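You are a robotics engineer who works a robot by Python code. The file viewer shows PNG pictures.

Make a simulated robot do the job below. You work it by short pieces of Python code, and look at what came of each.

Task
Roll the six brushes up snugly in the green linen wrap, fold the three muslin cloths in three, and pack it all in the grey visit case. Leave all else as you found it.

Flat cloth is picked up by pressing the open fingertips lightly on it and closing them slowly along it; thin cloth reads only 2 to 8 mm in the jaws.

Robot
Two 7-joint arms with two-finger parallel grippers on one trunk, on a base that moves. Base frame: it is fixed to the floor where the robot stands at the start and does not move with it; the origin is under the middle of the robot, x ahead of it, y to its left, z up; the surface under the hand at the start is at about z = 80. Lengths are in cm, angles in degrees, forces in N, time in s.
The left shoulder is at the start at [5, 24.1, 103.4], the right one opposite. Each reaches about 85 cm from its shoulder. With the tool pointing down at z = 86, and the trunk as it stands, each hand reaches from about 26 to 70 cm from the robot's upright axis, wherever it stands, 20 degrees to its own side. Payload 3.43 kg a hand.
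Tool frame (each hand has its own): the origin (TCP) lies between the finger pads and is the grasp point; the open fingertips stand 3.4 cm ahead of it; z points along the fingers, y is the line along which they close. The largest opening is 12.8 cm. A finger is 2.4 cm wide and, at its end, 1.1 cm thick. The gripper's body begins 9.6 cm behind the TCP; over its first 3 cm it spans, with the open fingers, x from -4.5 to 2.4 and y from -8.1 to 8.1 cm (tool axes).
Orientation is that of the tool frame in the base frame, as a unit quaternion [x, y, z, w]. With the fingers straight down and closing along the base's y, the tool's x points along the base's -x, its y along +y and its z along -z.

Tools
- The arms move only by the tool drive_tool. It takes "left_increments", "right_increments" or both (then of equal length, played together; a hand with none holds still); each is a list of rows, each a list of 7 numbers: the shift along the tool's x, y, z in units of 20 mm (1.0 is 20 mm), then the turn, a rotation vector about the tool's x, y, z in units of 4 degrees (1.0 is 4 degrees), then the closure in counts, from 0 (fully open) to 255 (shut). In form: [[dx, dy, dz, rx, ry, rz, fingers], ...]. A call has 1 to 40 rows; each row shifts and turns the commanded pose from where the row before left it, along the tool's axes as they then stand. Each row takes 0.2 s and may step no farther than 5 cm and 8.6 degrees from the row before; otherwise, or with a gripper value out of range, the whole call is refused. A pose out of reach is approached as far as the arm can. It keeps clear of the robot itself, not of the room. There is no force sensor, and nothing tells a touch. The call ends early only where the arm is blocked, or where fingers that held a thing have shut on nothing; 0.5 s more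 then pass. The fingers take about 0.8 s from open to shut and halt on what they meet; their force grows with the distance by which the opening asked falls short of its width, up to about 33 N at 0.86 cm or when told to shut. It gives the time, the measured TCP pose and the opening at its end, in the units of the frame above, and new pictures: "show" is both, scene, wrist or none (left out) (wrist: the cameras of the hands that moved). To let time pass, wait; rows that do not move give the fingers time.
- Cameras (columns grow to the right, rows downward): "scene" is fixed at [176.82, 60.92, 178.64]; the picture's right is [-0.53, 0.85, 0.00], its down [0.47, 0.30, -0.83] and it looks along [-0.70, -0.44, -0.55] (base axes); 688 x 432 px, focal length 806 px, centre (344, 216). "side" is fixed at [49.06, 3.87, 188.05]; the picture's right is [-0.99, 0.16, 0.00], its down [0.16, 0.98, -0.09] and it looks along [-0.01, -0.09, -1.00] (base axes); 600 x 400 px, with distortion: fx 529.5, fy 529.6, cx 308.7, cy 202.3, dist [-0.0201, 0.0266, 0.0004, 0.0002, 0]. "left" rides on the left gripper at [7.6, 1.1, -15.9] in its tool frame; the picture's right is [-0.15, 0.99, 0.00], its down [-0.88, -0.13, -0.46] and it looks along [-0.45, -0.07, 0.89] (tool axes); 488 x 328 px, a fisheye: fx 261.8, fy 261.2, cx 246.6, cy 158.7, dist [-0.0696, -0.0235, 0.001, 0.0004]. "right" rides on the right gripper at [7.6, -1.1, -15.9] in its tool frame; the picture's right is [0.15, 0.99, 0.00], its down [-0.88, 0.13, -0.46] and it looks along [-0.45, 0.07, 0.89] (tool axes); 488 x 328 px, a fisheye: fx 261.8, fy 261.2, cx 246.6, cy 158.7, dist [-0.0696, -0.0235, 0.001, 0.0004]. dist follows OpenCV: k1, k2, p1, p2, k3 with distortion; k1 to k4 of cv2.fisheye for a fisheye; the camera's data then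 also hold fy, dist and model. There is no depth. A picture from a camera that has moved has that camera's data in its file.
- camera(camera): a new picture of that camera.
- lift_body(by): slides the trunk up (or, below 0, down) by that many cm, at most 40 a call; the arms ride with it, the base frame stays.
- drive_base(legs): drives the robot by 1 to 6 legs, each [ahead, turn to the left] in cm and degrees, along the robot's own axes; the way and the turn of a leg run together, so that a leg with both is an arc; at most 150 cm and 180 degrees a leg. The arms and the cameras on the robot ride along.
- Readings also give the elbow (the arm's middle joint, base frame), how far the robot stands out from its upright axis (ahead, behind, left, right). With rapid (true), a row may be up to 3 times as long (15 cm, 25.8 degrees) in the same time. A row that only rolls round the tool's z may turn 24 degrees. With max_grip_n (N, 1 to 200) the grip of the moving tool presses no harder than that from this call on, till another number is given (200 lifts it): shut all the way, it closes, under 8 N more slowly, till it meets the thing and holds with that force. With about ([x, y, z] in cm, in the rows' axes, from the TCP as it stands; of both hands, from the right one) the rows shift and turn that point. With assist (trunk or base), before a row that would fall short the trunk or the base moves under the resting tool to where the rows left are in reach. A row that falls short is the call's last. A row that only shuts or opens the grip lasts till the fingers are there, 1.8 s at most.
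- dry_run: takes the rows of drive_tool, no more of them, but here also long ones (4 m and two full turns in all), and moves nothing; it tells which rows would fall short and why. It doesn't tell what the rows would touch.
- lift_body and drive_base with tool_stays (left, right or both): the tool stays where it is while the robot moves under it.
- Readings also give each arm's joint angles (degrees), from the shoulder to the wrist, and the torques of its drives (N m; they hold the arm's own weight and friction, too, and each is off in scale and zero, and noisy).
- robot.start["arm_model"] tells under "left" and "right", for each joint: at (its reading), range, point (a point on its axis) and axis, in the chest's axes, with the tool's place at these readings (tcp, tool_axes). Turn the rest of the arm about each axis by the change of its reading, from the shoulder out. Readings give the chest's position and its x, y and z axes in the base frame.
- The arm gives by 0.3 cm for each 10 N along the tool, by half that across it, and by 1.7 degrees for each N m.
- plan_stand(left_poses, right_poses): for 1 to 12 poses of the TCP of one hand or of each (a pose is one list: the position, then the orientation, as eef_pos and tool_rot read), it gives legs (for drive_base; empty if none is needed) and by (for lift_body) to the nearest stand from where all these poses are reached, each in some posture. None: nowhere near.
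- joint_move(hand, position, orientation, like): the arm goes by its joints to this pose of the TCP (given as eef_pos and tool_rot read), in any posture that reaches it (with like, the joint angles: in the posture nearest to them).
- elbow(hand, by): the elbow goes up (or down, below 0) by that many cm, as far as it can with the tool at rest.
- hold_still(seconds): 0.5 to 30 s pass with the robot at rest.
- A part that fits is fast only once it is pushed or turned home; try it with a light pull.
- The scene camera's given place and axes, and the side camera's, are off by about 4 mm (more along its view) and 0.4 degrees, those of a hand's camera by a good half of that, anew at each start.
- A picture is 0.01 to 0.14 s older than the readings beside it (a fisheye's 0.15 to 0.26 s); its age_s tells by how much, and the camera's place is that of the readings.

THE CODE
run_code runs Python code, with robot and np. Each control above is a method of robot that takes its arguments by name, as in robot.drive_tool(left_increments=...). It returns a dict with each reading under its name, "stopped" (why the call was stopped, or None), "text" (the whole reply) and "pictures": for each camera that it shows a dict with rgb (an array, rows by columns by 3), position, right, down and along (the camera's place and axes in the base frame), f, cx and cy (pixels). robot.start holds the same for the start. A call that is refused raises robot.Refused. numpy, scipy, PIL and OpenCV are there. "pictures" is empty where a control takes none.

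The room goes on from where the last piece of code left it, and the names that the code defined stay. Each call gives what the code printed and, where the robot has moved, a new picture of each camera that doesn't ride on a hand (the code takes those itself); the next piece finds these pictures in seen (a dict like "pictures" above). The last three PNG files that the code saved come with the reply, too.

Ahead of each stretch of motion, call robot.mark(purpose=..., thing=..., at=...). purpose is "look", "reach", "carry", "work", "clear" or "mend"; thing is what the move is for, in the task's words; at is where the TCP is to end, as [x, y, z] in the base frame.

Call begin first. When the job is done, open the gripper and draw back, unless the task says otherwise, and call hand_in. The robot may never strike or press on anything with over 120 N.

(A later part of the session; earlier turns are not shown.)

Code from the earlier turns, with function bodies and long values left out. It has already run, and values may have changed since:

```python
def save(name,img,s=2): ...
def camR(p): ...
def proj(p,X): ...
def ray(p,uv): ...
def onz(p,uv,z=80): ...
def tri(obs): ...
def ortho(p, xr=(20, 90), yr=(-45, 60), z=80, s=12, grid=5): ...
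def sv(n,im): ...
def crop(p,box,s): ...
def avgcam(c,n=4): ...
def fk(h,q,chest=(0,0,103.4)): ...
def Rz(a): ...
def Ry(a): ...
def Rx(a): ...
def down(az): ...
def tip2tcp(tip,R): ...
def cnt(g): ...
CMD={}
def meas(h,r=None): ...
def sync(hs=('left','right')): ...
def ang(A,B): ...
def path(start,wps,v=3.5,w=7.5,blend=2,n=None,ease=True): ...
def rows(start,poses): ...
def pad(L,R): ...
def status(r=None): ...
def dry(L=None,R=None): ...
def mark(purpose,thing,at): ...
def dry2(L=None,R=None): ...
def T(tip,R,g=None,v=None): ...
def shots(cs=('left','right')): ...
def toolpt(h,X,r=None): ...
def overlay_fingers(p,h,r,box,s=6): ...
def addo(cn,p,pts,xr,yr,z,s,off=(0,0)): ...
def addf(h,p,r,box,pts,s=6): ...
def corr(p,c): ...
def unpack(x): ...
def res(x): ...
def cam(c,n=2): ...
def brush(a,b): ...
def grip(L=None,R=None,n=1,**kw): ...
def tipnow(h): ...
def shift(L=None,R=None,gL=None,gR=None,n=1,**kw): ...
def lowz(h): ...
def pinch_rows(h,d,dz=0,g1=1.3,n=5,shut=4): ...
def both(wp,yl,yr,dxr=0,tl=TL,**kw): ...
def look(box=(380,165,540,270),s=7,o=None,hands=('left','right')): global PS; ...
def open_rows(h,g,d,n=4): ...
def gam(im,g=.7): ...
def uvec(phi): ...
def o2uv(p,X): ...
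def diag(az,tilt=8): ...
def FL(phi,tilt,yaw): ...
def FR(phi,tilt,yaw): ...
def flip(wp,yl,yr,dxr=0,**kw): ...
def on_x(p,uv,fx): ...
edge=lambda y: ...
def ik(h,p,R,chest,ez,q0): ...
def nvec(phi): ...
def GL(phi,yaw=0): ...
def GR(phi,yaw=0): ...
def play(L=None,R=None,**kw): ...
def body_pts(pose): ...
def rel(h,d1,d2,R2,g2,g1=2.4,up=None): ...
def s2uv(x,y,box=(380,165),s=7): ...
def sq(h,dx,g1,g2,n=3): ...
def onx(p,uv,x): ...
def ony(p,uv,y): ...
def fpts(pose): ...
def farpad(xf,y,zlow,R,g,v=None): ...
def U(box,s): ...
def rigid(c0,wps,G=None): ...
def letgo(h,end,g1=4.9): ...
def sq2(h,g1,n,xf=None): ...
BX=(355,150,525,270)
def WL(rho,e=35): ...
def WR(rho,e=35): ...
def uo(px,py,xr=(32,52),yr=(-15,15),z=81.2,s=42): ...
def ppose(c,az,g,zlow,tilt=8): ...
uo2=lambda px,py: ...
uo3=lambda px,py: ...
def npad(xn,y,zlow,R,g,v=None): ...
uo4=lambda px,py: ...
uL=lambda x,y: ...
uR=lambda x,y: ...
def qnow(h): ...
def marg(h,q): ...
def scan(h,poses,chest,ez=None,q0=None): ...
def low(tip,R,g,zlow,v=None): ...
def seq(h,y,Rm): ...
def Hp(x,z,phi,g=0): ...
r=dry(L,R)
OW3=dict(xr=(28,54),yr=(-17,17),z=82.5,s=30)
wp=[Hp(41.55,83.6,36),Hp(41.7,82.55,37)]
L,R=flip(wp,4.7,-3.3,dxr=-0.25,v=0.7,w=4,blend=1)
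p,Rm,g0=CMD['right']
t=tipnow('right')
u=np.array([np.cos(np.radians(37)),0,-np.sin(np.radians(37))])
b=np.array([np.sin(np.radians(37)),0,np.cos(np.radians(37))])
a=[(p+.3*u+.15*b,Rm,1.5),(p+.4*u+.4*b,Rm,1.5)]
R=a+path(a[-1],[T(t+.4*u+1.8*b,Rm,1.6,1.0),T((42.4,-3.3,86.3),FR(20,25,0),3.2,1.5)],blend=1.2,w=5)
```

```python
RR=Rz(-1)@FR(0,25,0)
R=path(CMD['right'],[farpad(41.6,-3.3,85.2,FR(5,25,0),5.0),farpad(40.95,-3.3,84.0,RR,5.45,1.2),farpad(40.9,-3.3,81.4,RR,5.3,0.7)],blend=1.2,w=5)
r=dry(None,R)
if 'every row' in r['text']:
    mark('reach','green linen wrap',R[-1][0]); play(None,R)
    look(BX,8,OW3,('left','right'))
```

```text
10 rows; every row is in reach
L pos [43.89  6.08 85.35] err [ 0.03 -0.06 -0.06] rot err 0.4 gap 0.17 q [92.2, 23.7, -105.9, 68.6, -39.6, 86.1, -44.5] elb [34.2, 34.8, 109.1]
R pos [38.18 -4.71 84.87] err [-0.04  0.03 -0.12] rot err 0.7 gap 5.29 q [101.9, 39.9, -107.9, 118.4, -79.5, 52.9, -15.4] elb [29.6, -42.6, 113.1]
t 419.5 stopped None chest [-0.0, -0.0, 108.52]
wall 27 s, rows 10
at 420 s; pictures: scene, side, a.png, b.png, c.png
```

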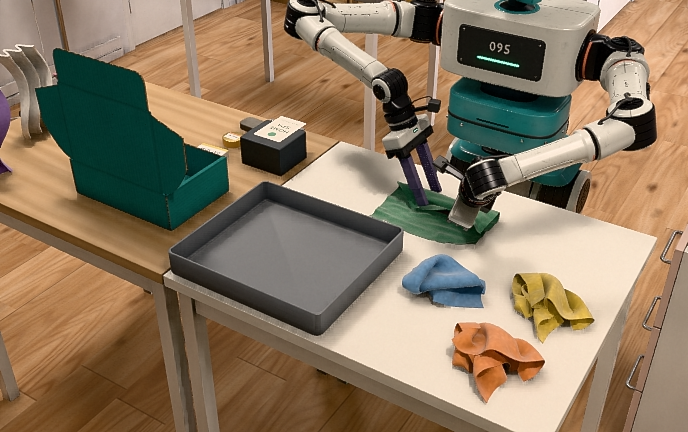

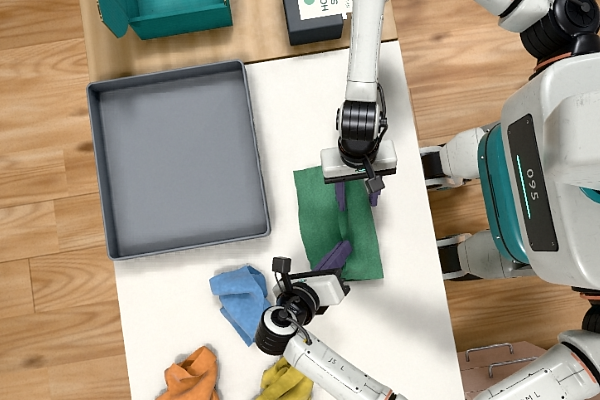

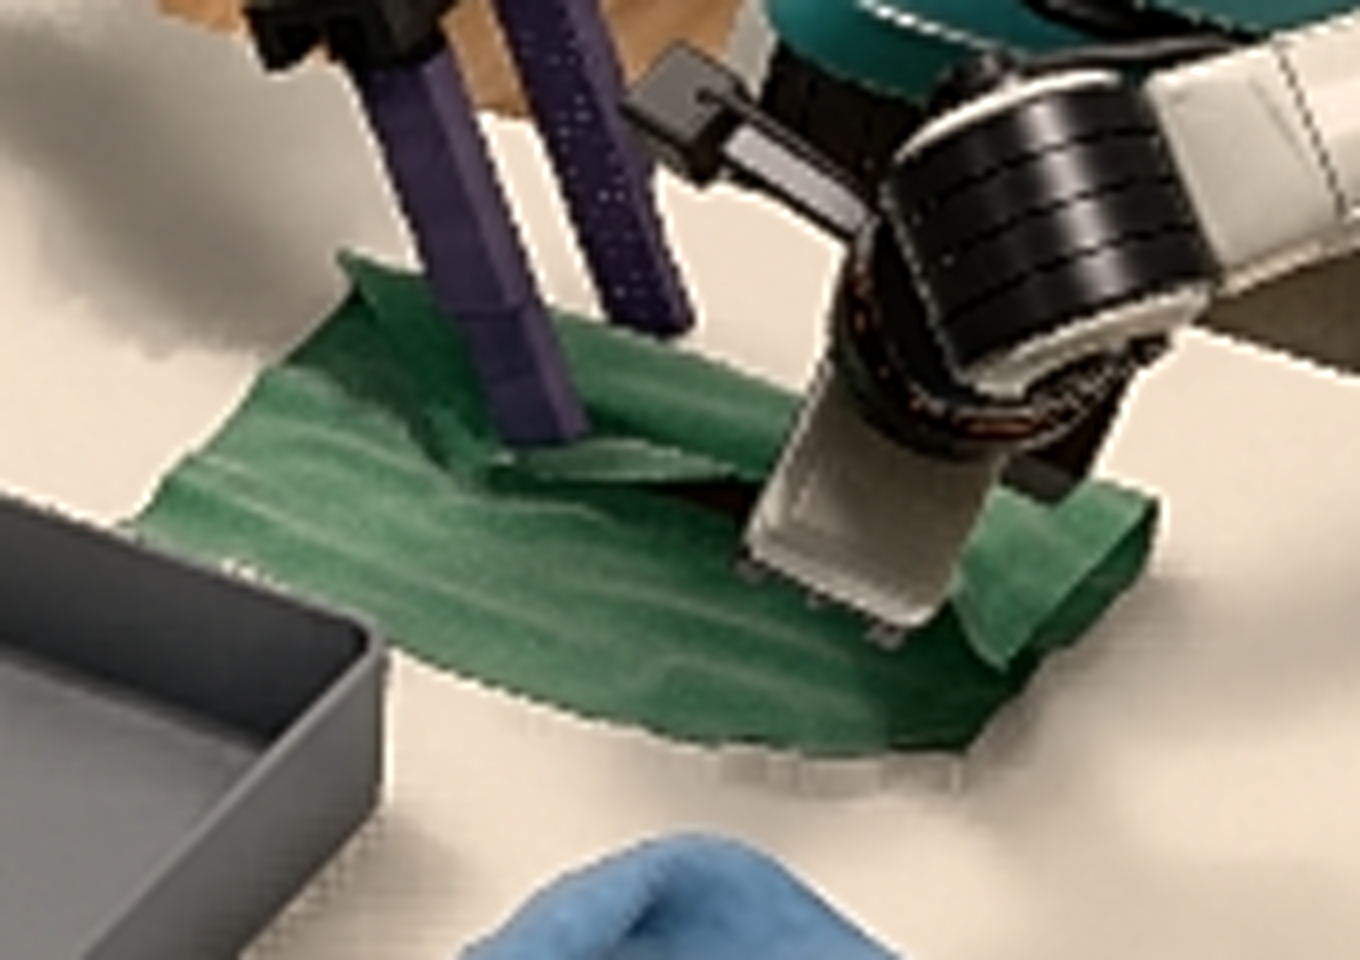

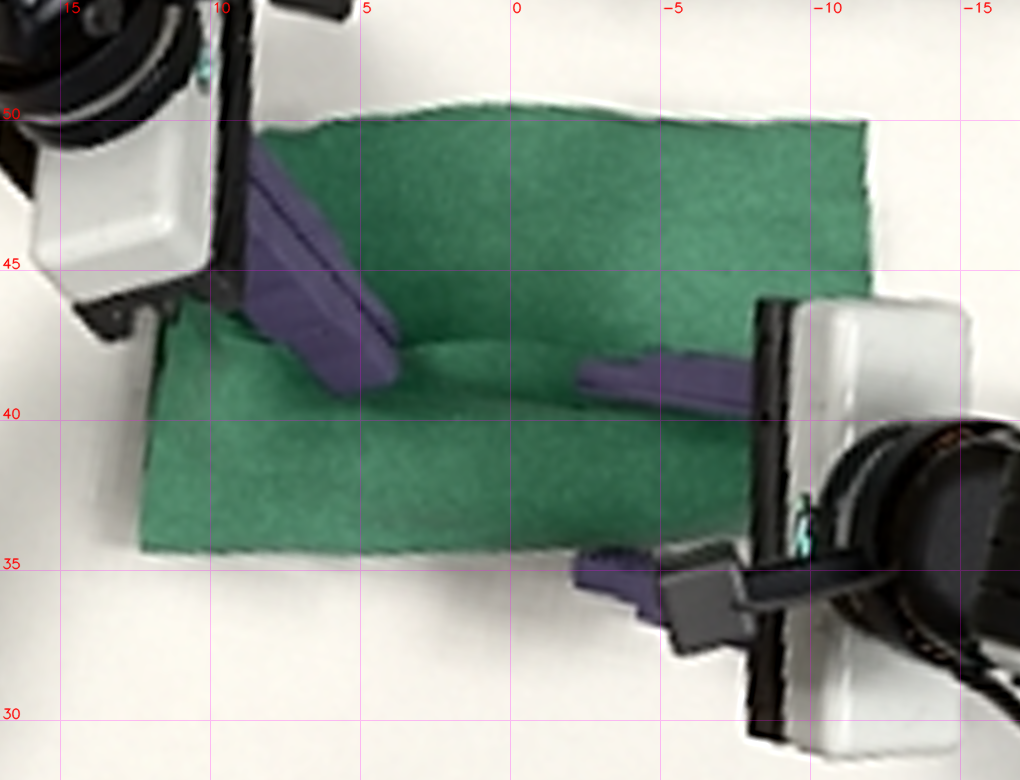

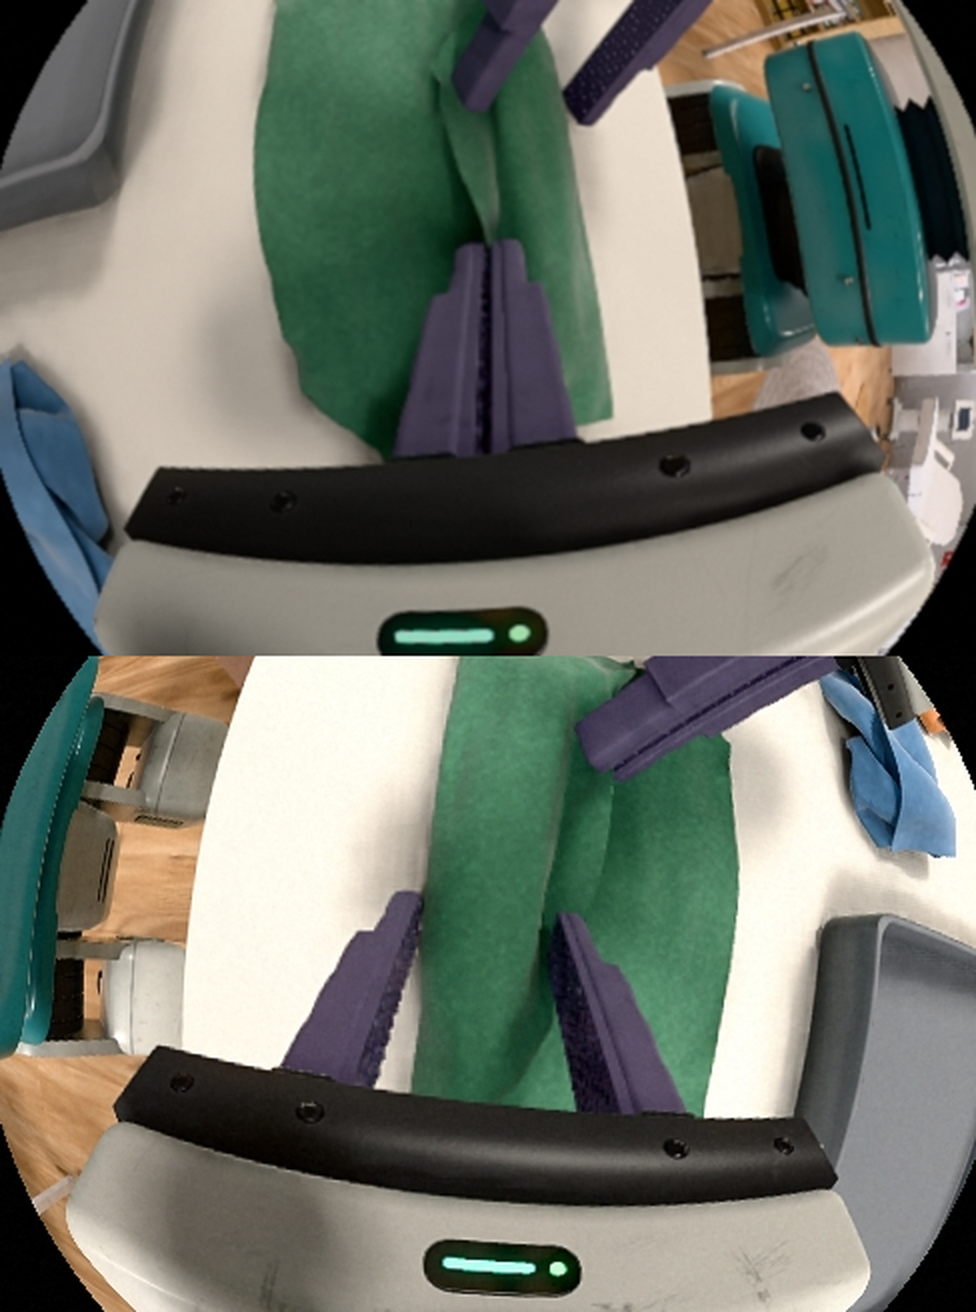

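```python
a=[farpad(40.88,-3.3,80.95,RR,5.2),farpad(40.85,-3.3,80.6,RR,4.9)]
p=farpad(40.85,-3.3,80.6,RR,4.9)[0]; p=p+[38.42-p[0]-(tip2tcp((0,0,0),RR)[0]*-1),0,0]
R=a+[(p,RR,g) for g in (4.4,3.9,3.4,3.1,3.1)]
print(a[-1][0],p)
mark('work','green linen wrap',p); play(None,R)
look(BX,8,OW3,('left','right'))
```

```text
[38.3749226  -4.73668324 84.18858839] [38.3949226  -4.73668324 84.18858839]
L pos [43.88  6.08 85.34] err [ 0.02 -0.06 -0.07] rot err 0.4 gap 0.17 q [92.2, 23.7, -105.9, 68.6, -39.6, 86.1, -44.5] elb [34.2, 34.8, 109.1]
R pos [38.38 -4.7  84.15] err [-0.01  0.04 -0.04] rot err 0.5 gap 3.72 q [100.9, 40.0, -108.4, 118.1, -80.6, 51.9, -15.7] elb [29.6, -42.6, 112.6]
t 422.1 stopped None chest [-0.01, -0.0, 108.52]
wall 39 s, rows 7
at 423 s; pictures: scene, side, a.png, b.png, c.png
```

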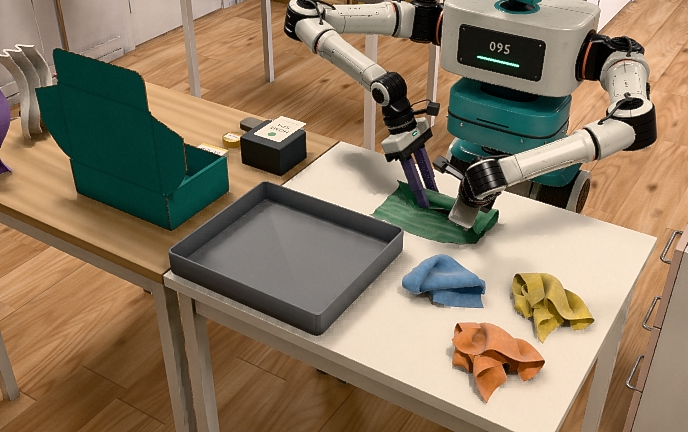

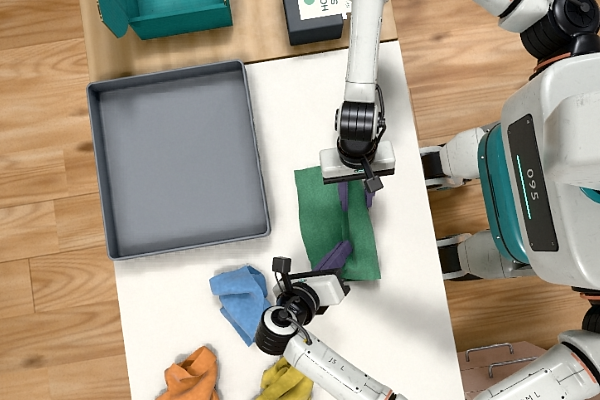

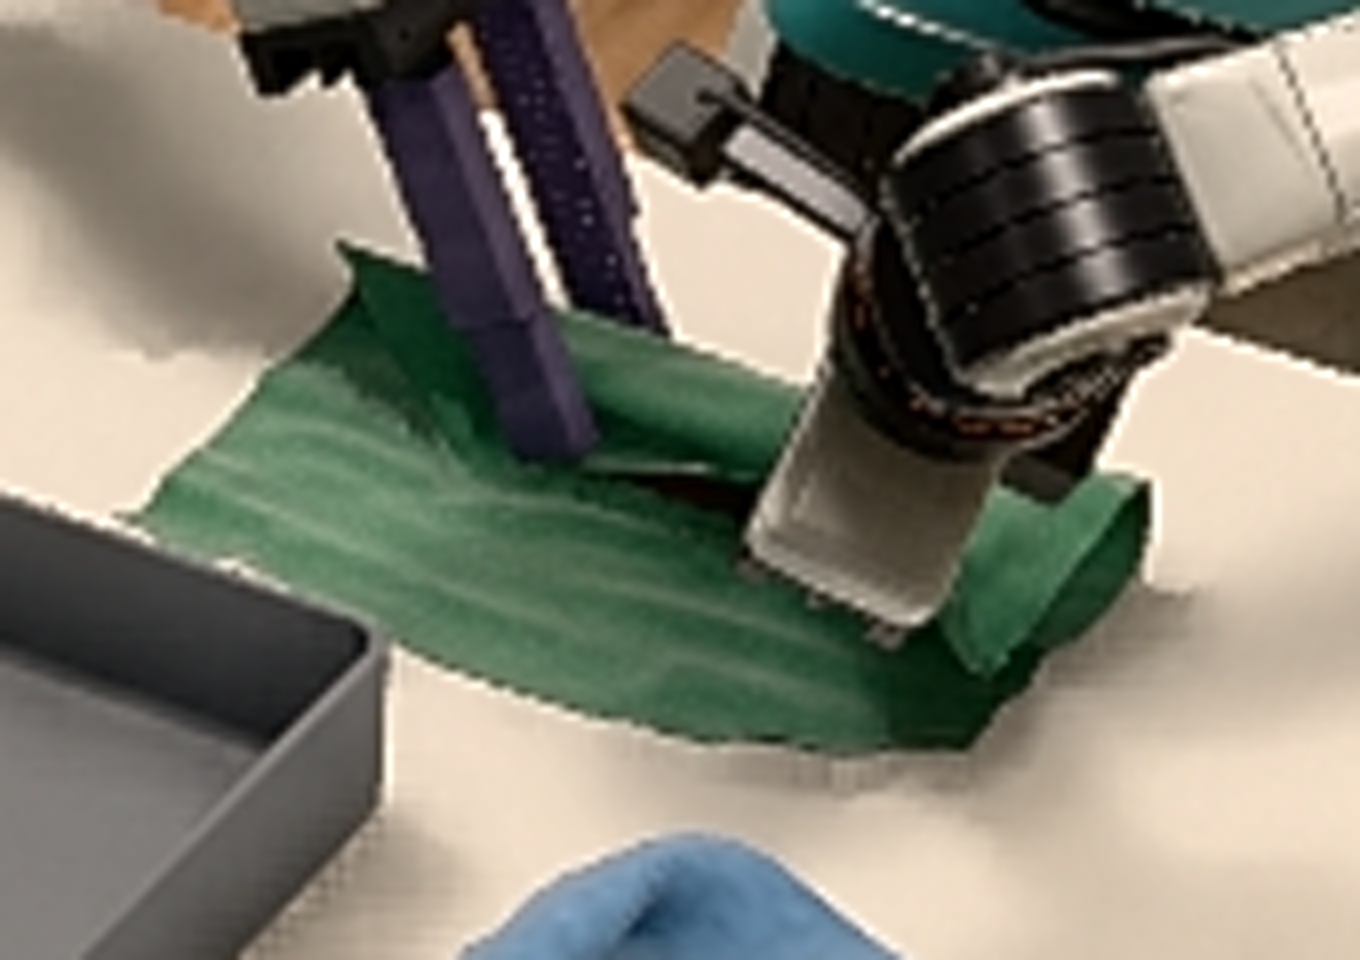

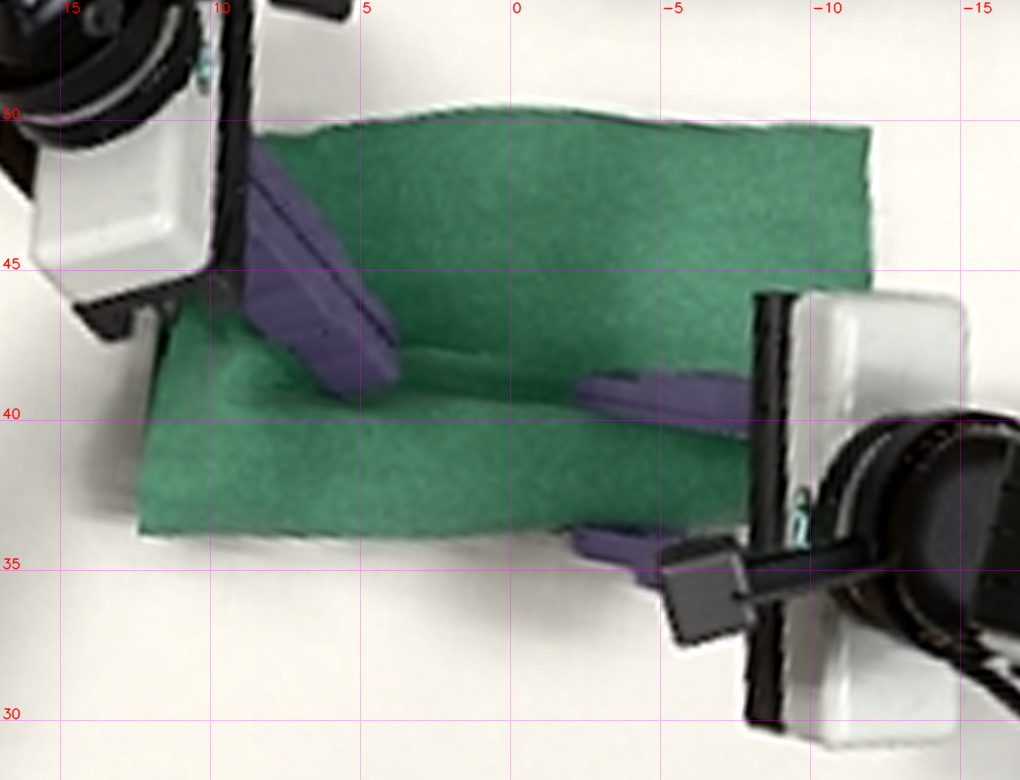

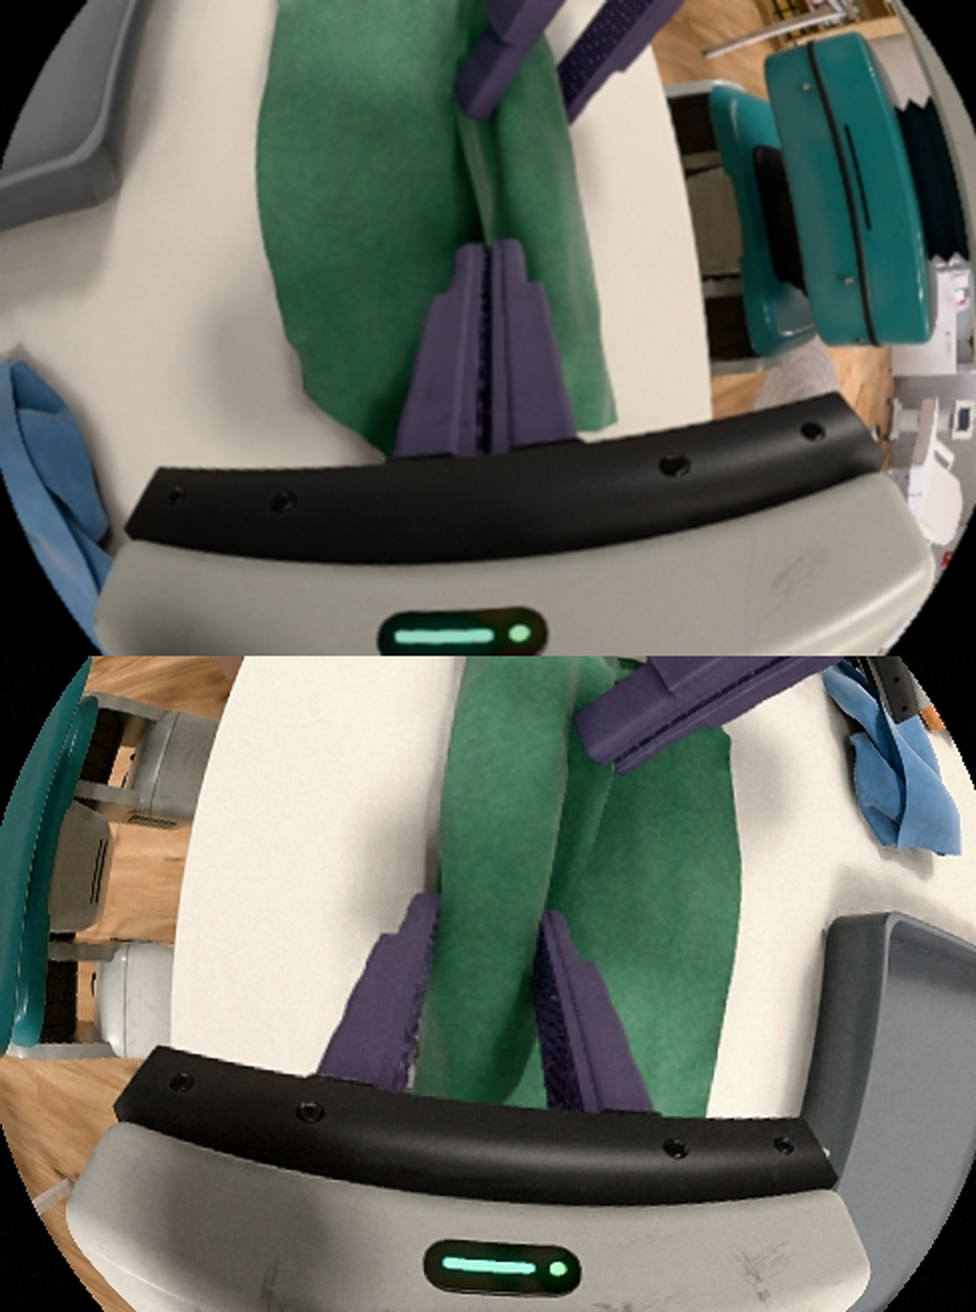

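```python
p,Rm,g0=CMD['left']; t=tipnow('left')
a=[(p+.3*u+.15*b,Rm,1.5),(p+.4*u+.4*b,Rm,1.5)]
L=a+path(a[-1],[T(t+.4*u+1.8*b,Rm,1.6,1.0),T((42.2,4.8,86.3),FL(18,25,0),3.4,1.5)],blend=1.2,w=5)
mark('reach','green linen wrap',L[-1][0]); play(L,None)
look(BX,8,OW3,('left','right'))
```

```text
L pos [43.2   6.14 89.12] err [ 0.05 -0.1  -0.11] rot err 0.1 gap 3.53 q [101.8, 33.4, -105.0, 91.1, -50.4, 71.6, -37.2] elb [31.5, 39.6, 113.5]
R pos [38.38 -4.72 84.16] err [-0.01  0.02 -0.03] rot err 0.5 gap 3.7 q [100.9, 40.0, -108.3, 118.1, -80.5, 52.0, -15.7] elb [29.6, -42.6, 112.6]
t 425.8 stopped None chest [-0.01, -0.0, 108.52]
wall 58 s, rows 9
at 427 s; pictures: scene, side, a.png, b.png, c.png
```

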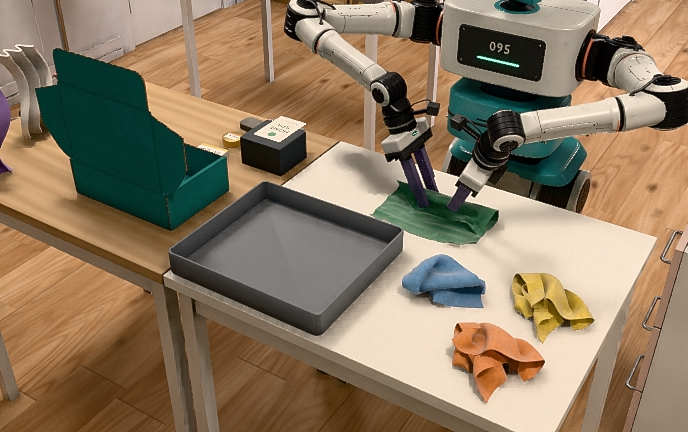

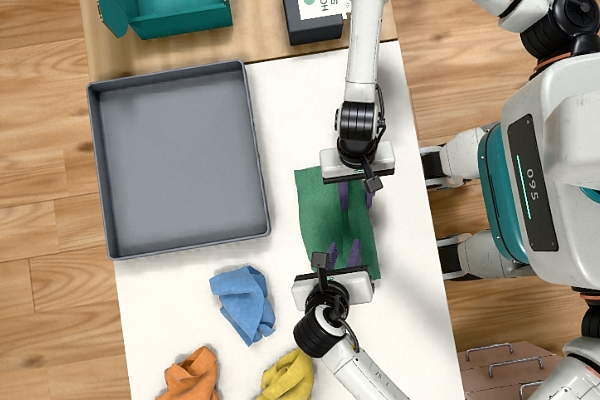

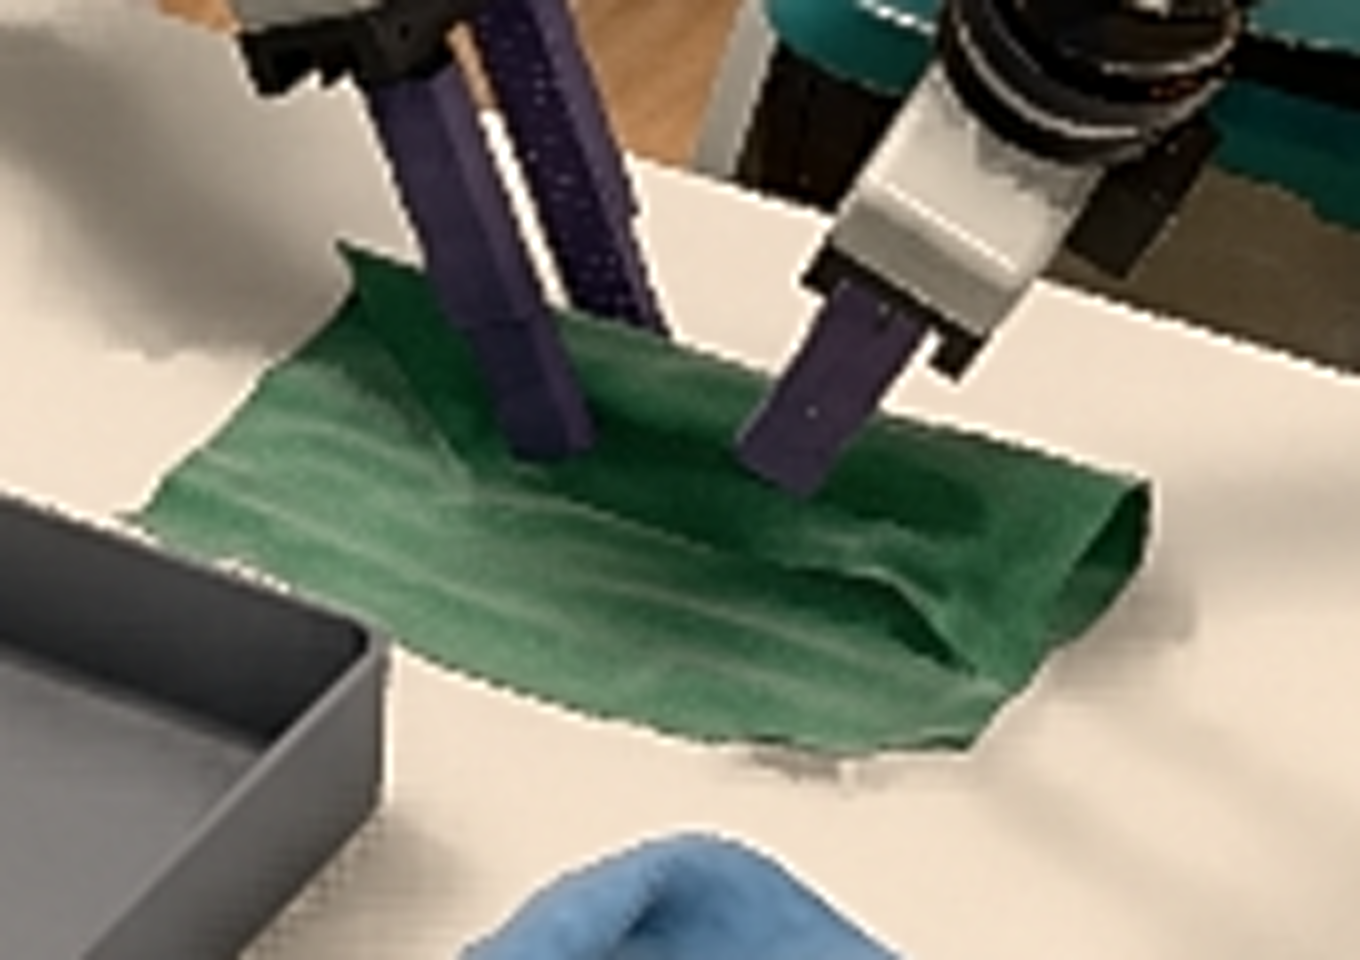

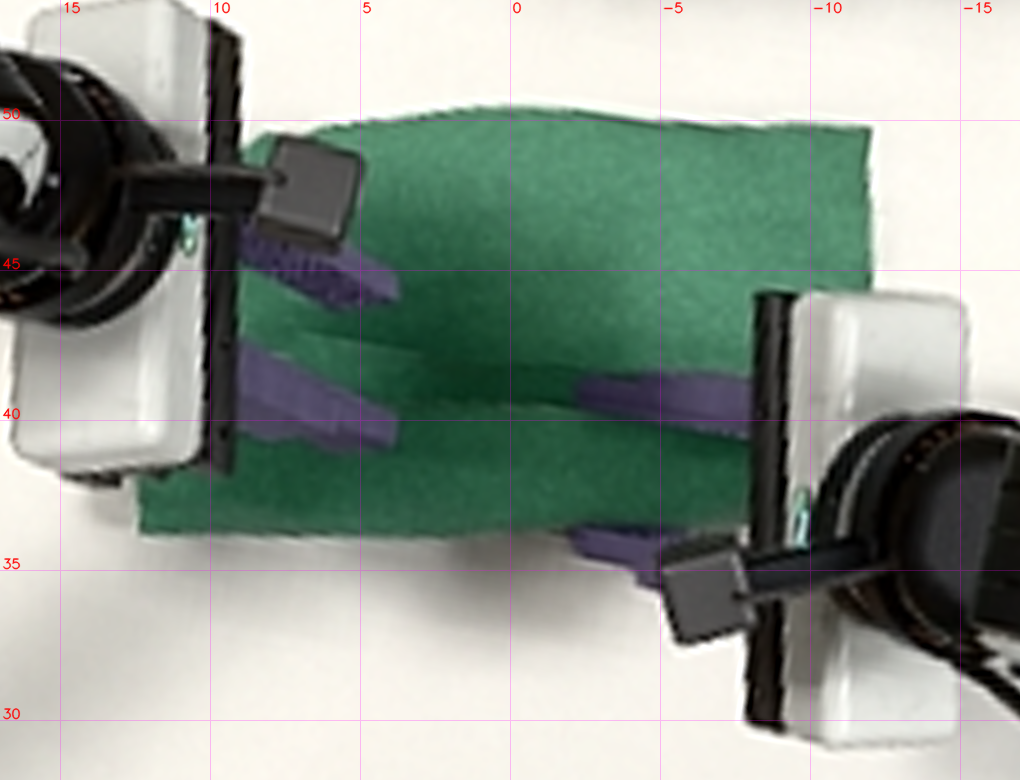

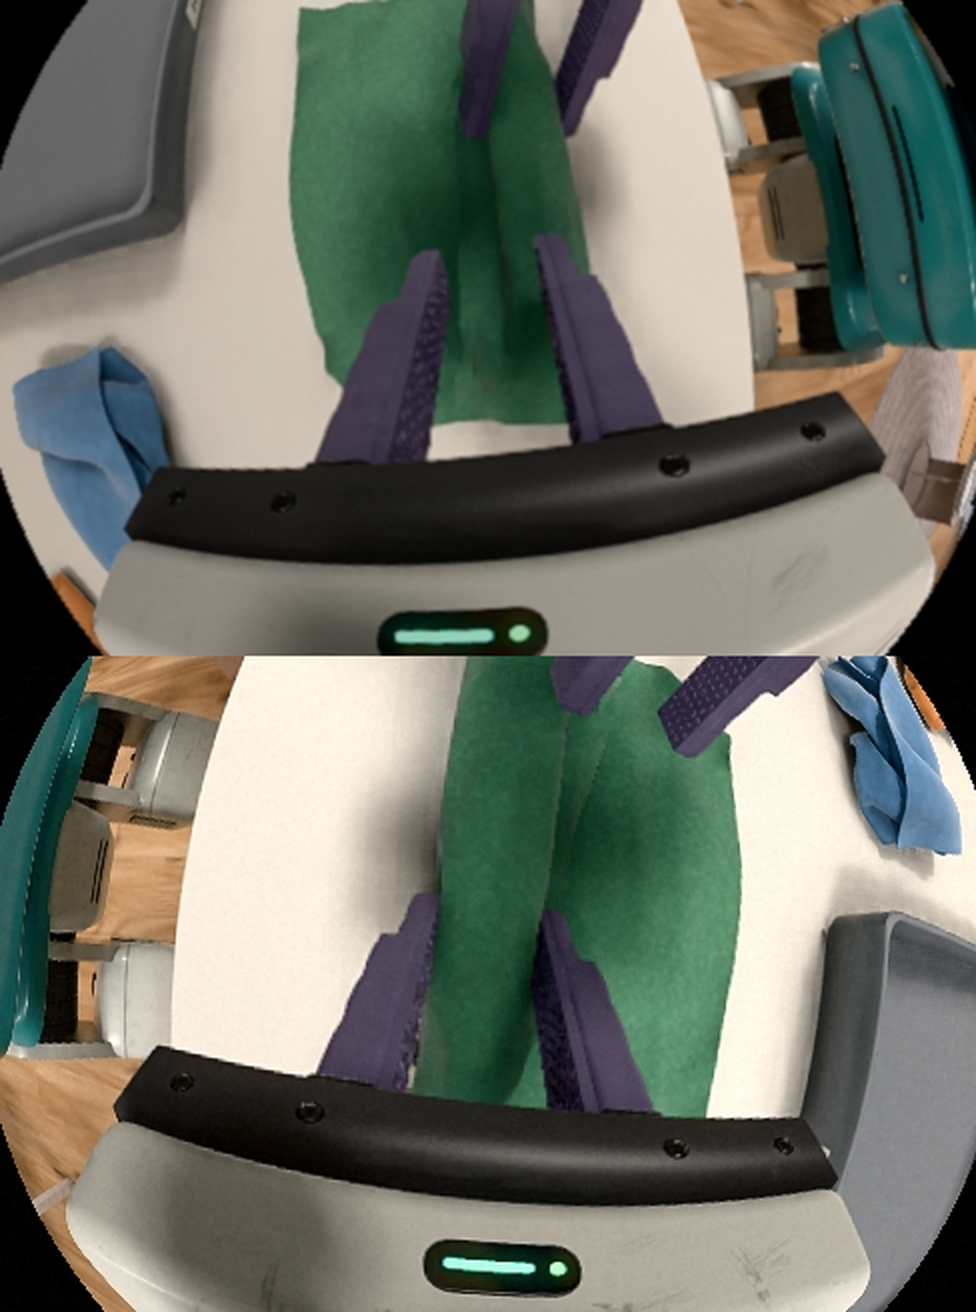

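```python
RL=Rz(-1)@FL(0,24,0)
L=path(CMD['left'],[farpad(41.7,5.2,85.2,FL(5,24,0),5.0),farpad(41.2,5.3,84.0,RL,5.45,1.2),farpad(41.1,5.3,80.6,RL,5.2,0.8)],blend=1.2,w=5)
p=L[-1][0]; p=p+[38.57-(p+3.4*RL[:,2])[0],0,0]
L=L+[(p,RL,g) for g in (4.6,4.0,3.5,3.2,3.2)]
r=dry(L,None)
if 'every row' in r['text']:
    mark('work','green linen wrap',L[-1][0]); play(L,None)
    look(BX,8,OW3,('left','right'))
```

```text
15 rows; every row is in reach
L pos [38.63  6.61 84.14] err [ 0.04 -0.07 -0.05] rot err 0.3 gap 3.74 q [104.6, 41.5, -112.5, 117.8, -76.9, 51.3, -21.5] elb [28.8, 43.3, 113.9]
R pos [38.36 -4.71 84.2 ] err [-0.03  0.03  0.01] rot err 0.5 gap 3.67 q [100.9, 40.0, -108.3, 118.1, -80.5, 51.9, -15.7] elb [29.6, -42.6, 112.6]
t 433.8 stopped None chest [-0.02, -0.0, 108.52]
wall 116 s, rows 15
at 435 s; pictures: scene, side, a.png, b.png, c.png
```

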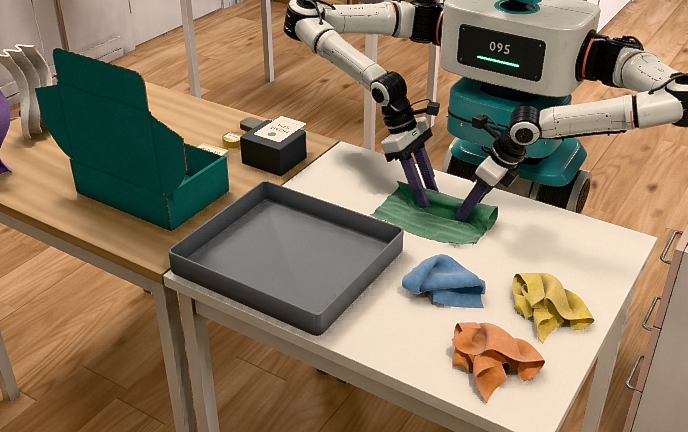

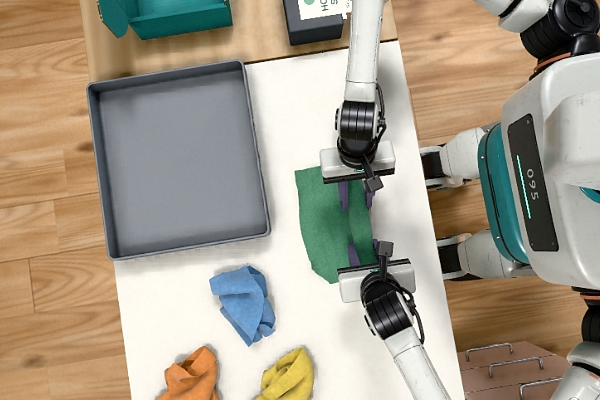

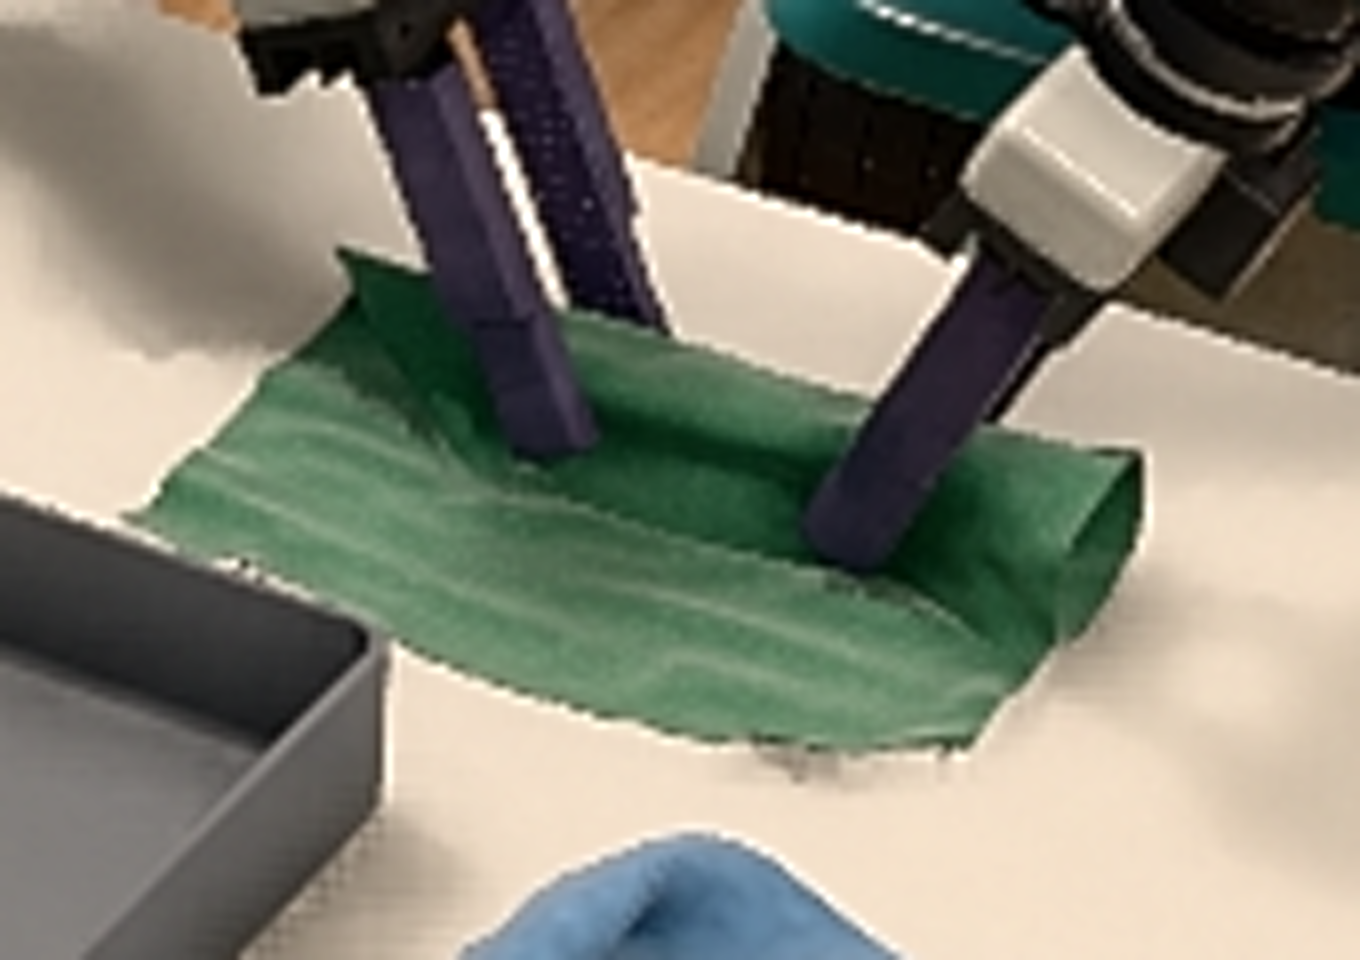

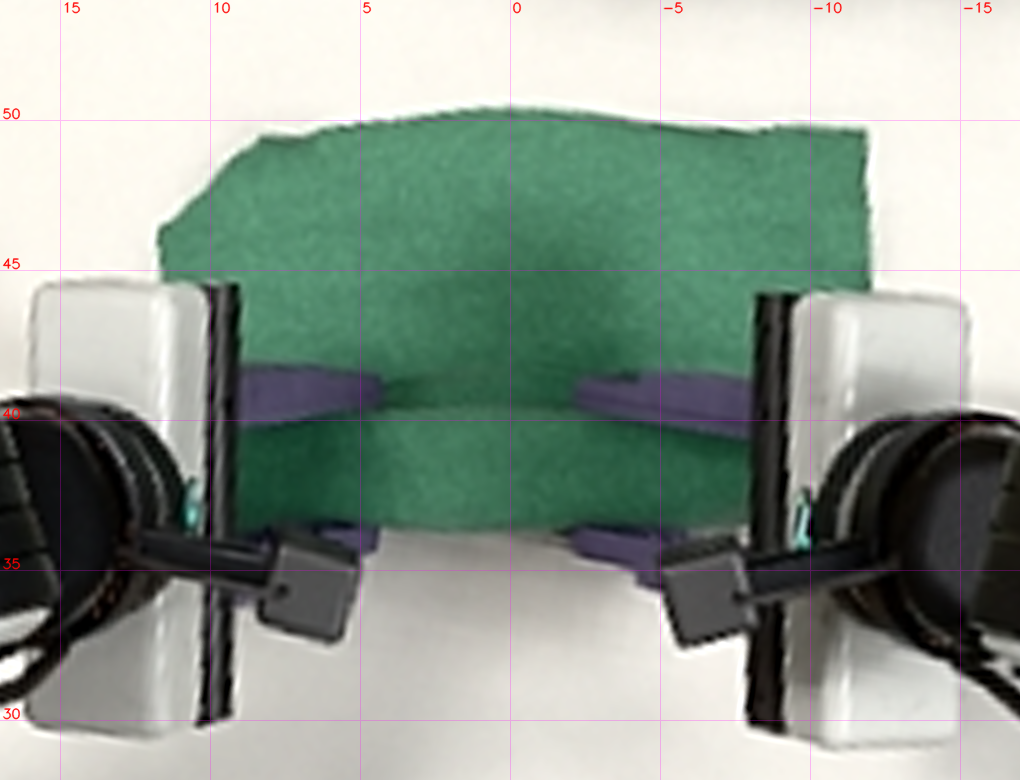

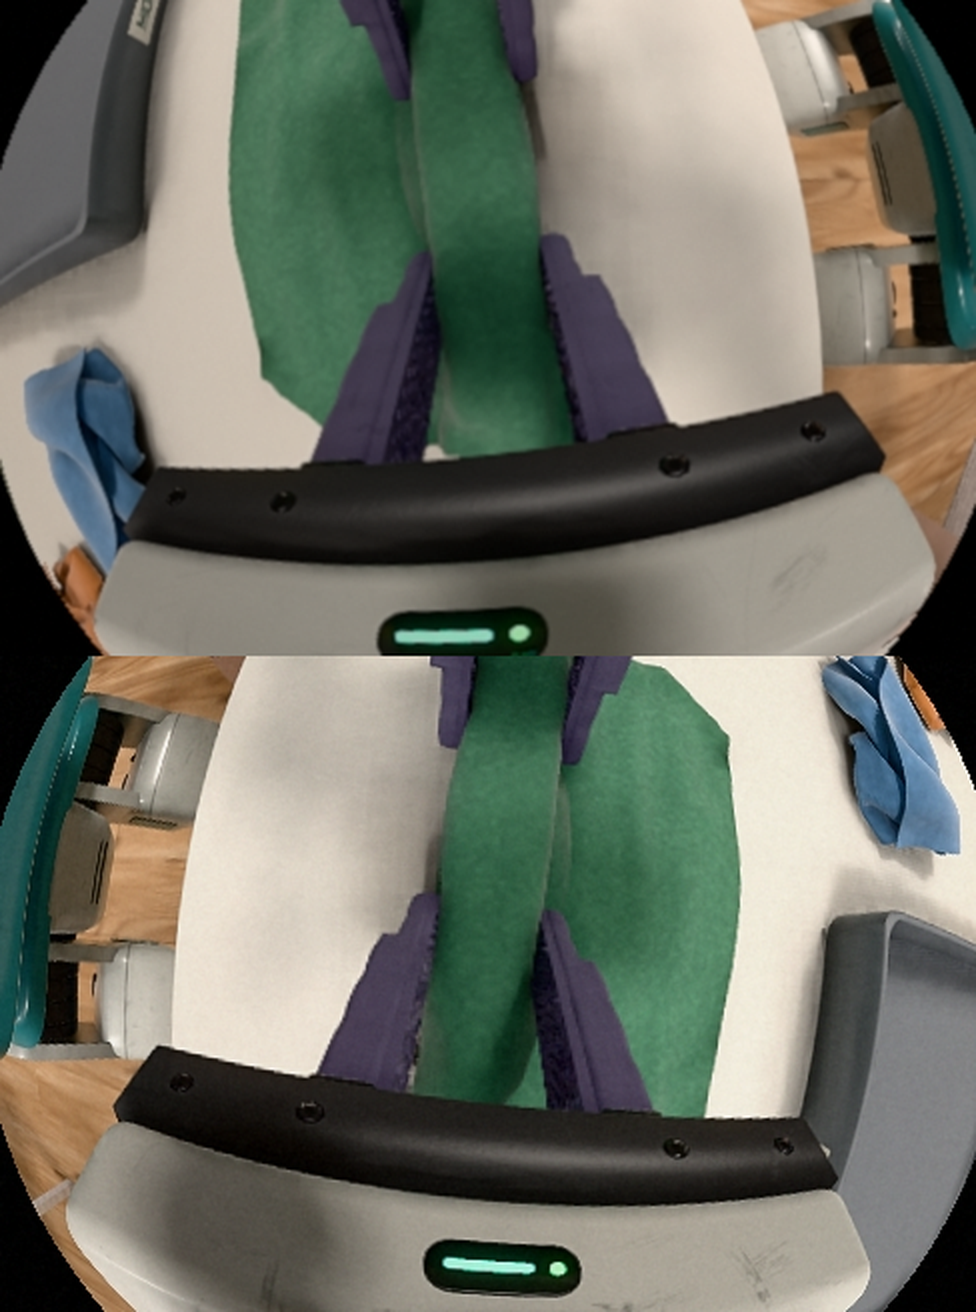

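```python
def body2(pose,hw=6.8):
    p,R=pose[:2]; return np.array([p+R@[x,y,z] for x in(-4.5,2.4) for y in(-hw,hw) for z in(-9.6,-12.6,-15.5)])
G0={h:(CMD[h][0].copy(),CMD[h][1].copy(),CMD[h][2]) for h in CMD}
C0=np.array([38.5,1.0,81.9])
def tum(th,x,zlow,G=G0,c0=C0,gap=3.7,yaw=1):
    Q=Ry(th)@Rz(yaw*min(1,th/40))
    P={h:(np.array([x,c0[1],c0[2]])+Q@(G[h][0]-c0),Q@G[h][1],G[h][2]) for h in G}
    dz=zlow-min(fpts((P[h][0],P[h][1],gap))[:,2].min() for h in P)
    return {h:(P[h][0]+[0,0,dz],P[h][1],P[h][2]) for h in P}, np.array([x,c0[1],c0[2]+dz])
for x in (35,36.5,38):
  for th in (65,70):
    P,c=tum(th,x,80.35)
    print('x',x,'th',th,'c',np.round(c,2),'body z',[round(body2(P[h])[:,2].min(),2) for h in P],'rear low',np.round(body2(P['right'])[np.argsort(body2(P['right'])[:,2])[:3]][:,[0,2]],1).tolist())
    for h,F,y in(('left',FL,5.3),('right',FR,-3.3)):
        q=qnow(h)
        for t_ in (30,50,th):
            Pt,_=tum(t_,x,80.35); q,e,el=ik(h,Pt[h][0],Pt[h][1],(0,0,108.5),108,q)
        R2=F(th-90,25,0); tip=c+Ry(th)@[1.5,0,0]; tip[1]=y
        q2,e2,el2=ik(h,tip2tcp(tip,R2),R2,(0,0,108.5),113,qnow(h))
        print('   ',h,'%.2f'%e,np.round(q).astype(int),np.round(el),'| regrip %.2f'%e2,np.round(q2).astype(int))
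```

```text
x 35 th 65 c [35.    1.   83.57] body z [np.float64(81.31), np.float64(81.25)] rear low [[46.1, 81.3], [48.6, 82.4], [48.8, 82.5]]
    left 0.00 [  91   17 -125   62  -13   98  -48] [ 35.  32. 108.] | regrip 0.58 [ 103   46 -115  144 -128   54   15]
    right 0.00 [  91   15 -126   62  -11   96  -47] [ 35. -31. 108.] | regrip 0.00 [ 102   42 -113  144 -130   56   20]
x 35 th 70 c [35.    1.   83.56] body z [np.float64(80.34), np.float64(80.28)] rear low [[45.9, 80.3], [48.4, 81.2], [48.6, 81.3]]
    left 0.00 [  92   12 -135   57   -3  102  -52] [ 36.  29. 108.] | regrip 0.00 [ 104   48 -113  142 -119   52   10]
    right 0.00 [  92   10 -135   56    0  101  -51] [ 36. -28. 108.] | regrip 0.00 [ 102   43 -111  141 -120   54   14]
x 36.5 th 65 c [36.5   1.   83.57] body z [np.float64(81.31), np.float64(81.25)] rear low [[47.6, 81.3], [50.1, 82.4], [50.3, 82.5]]
    left 0.00 [  91   14 -129   56  -10  101  -50] [ 36.  30. 108.] | regrip 0.00 [ 104   47 -115  143 -128   53   14]
    right 0.00 [  91   12 -129   56   -7   99  -50] [ 36. -29. 108.] | regrip 0.00 [ 103   42 -113  141 -128   55   17]
x 36.5 th 70 c [36.5   1.   83.56] body z [np.float64(80.34), np.float64(80.28)] rear low [[47.4, 80.3], [49.9, 81.2], [50.1, 81.3]]
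    left 0.00 [  92    7 -142   50    3  106  -55] [ 36.  27. 108.] | regrip 0.00 [ 104   47 -112  139 -117   51    7]
    right 0.00 [  92    5 -143   49    6  105  -55] [ 36. -26. 108.] | regrip 0.00 [ 102   43 -111  138 -118   53   11]
x 38 th 65 c [38.    1.   83.57] body z [np.float64(81.31), np.float64(81.25)] rear low [[49.1, 81.3], [51.6, 82.4], [51.8, 82.5]]
    left 0.00 [  92    9 -135   49   -4  105  -54] [ 36.  28. 108.] | regrip 0.00 [ 104   47 -114  140 -125   51   11]
    right 0.00 [  92    7 -136   49   -2  103  -53] [ 36. -27. 108.] | regrip 0.00 [ 103   42 -113  138 -126   53   14]
x 38 th 70 c [38.    1.   83.56] body z [np.float64(80.34), np.float64(80.28)] rear low [[48.9, 80.3], [51.4, 81.2], [51.6, 81.3]]
    left 0.00 [  90    3 -147   42    8  111  -57] [ 36.  25. 107.] | regrip 0.00 [ 103   47 -112  136 -115   50    4]
    right 0.00 [  90    2 -147   41   10  110  -56] [ 36. -24. 107.] | regrip 0.00 [ 102   43 -111  135 -116   51    8]
at 435 s; pictures: none, as the robot has not moved
```

```python
s=np.linspace(0,1,14)[1:]; s=np.interp(s,[0,.1,.9,1],[0,.06,.95,1])
PP=[tum(66*f,38.5-2*f,np.interp(f,[0,.3,.7,1],[80.6,80.9,80.9,80.4])) for f in s]
L=[P['left'] for P,c in PP]; R=[P['right'] for P,c in PP]; C1=PP[-1][1]
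r=dry(L,R)
if 'every row' in r['text']:
    mark('work','brushes in the green linen wrap',L[-1][0]); play(L,R)
    look(BX,8,OW3,('left','right'))
```

```text
13 rows; every row is in reach
L pos [38.59  6.6  84.46] err [-0.   -0.08 -0.1 ] rot err 0.3 gap 3.72 q [80.3, 17.5, -105.2, 54.0, -27.5, 105.7, -39.6] elb [34.6, 31.6, 103.3]
R pos [38.58 -4.69 84.42] err [-0.01  0.05 -0.13] rot err 0.6 gap 3.65 q [77.8, 16.0, -100.2, 53.1, -30.0, 105.2, -37.0] elb [34.6, -30.8, 102.2]
t 440.8 stopped None chest [0.01, 0.01, 108.91]
wall 106 s, rows 13
at 442 s; pictures: scene, side, a.png, b.png, c.png
```

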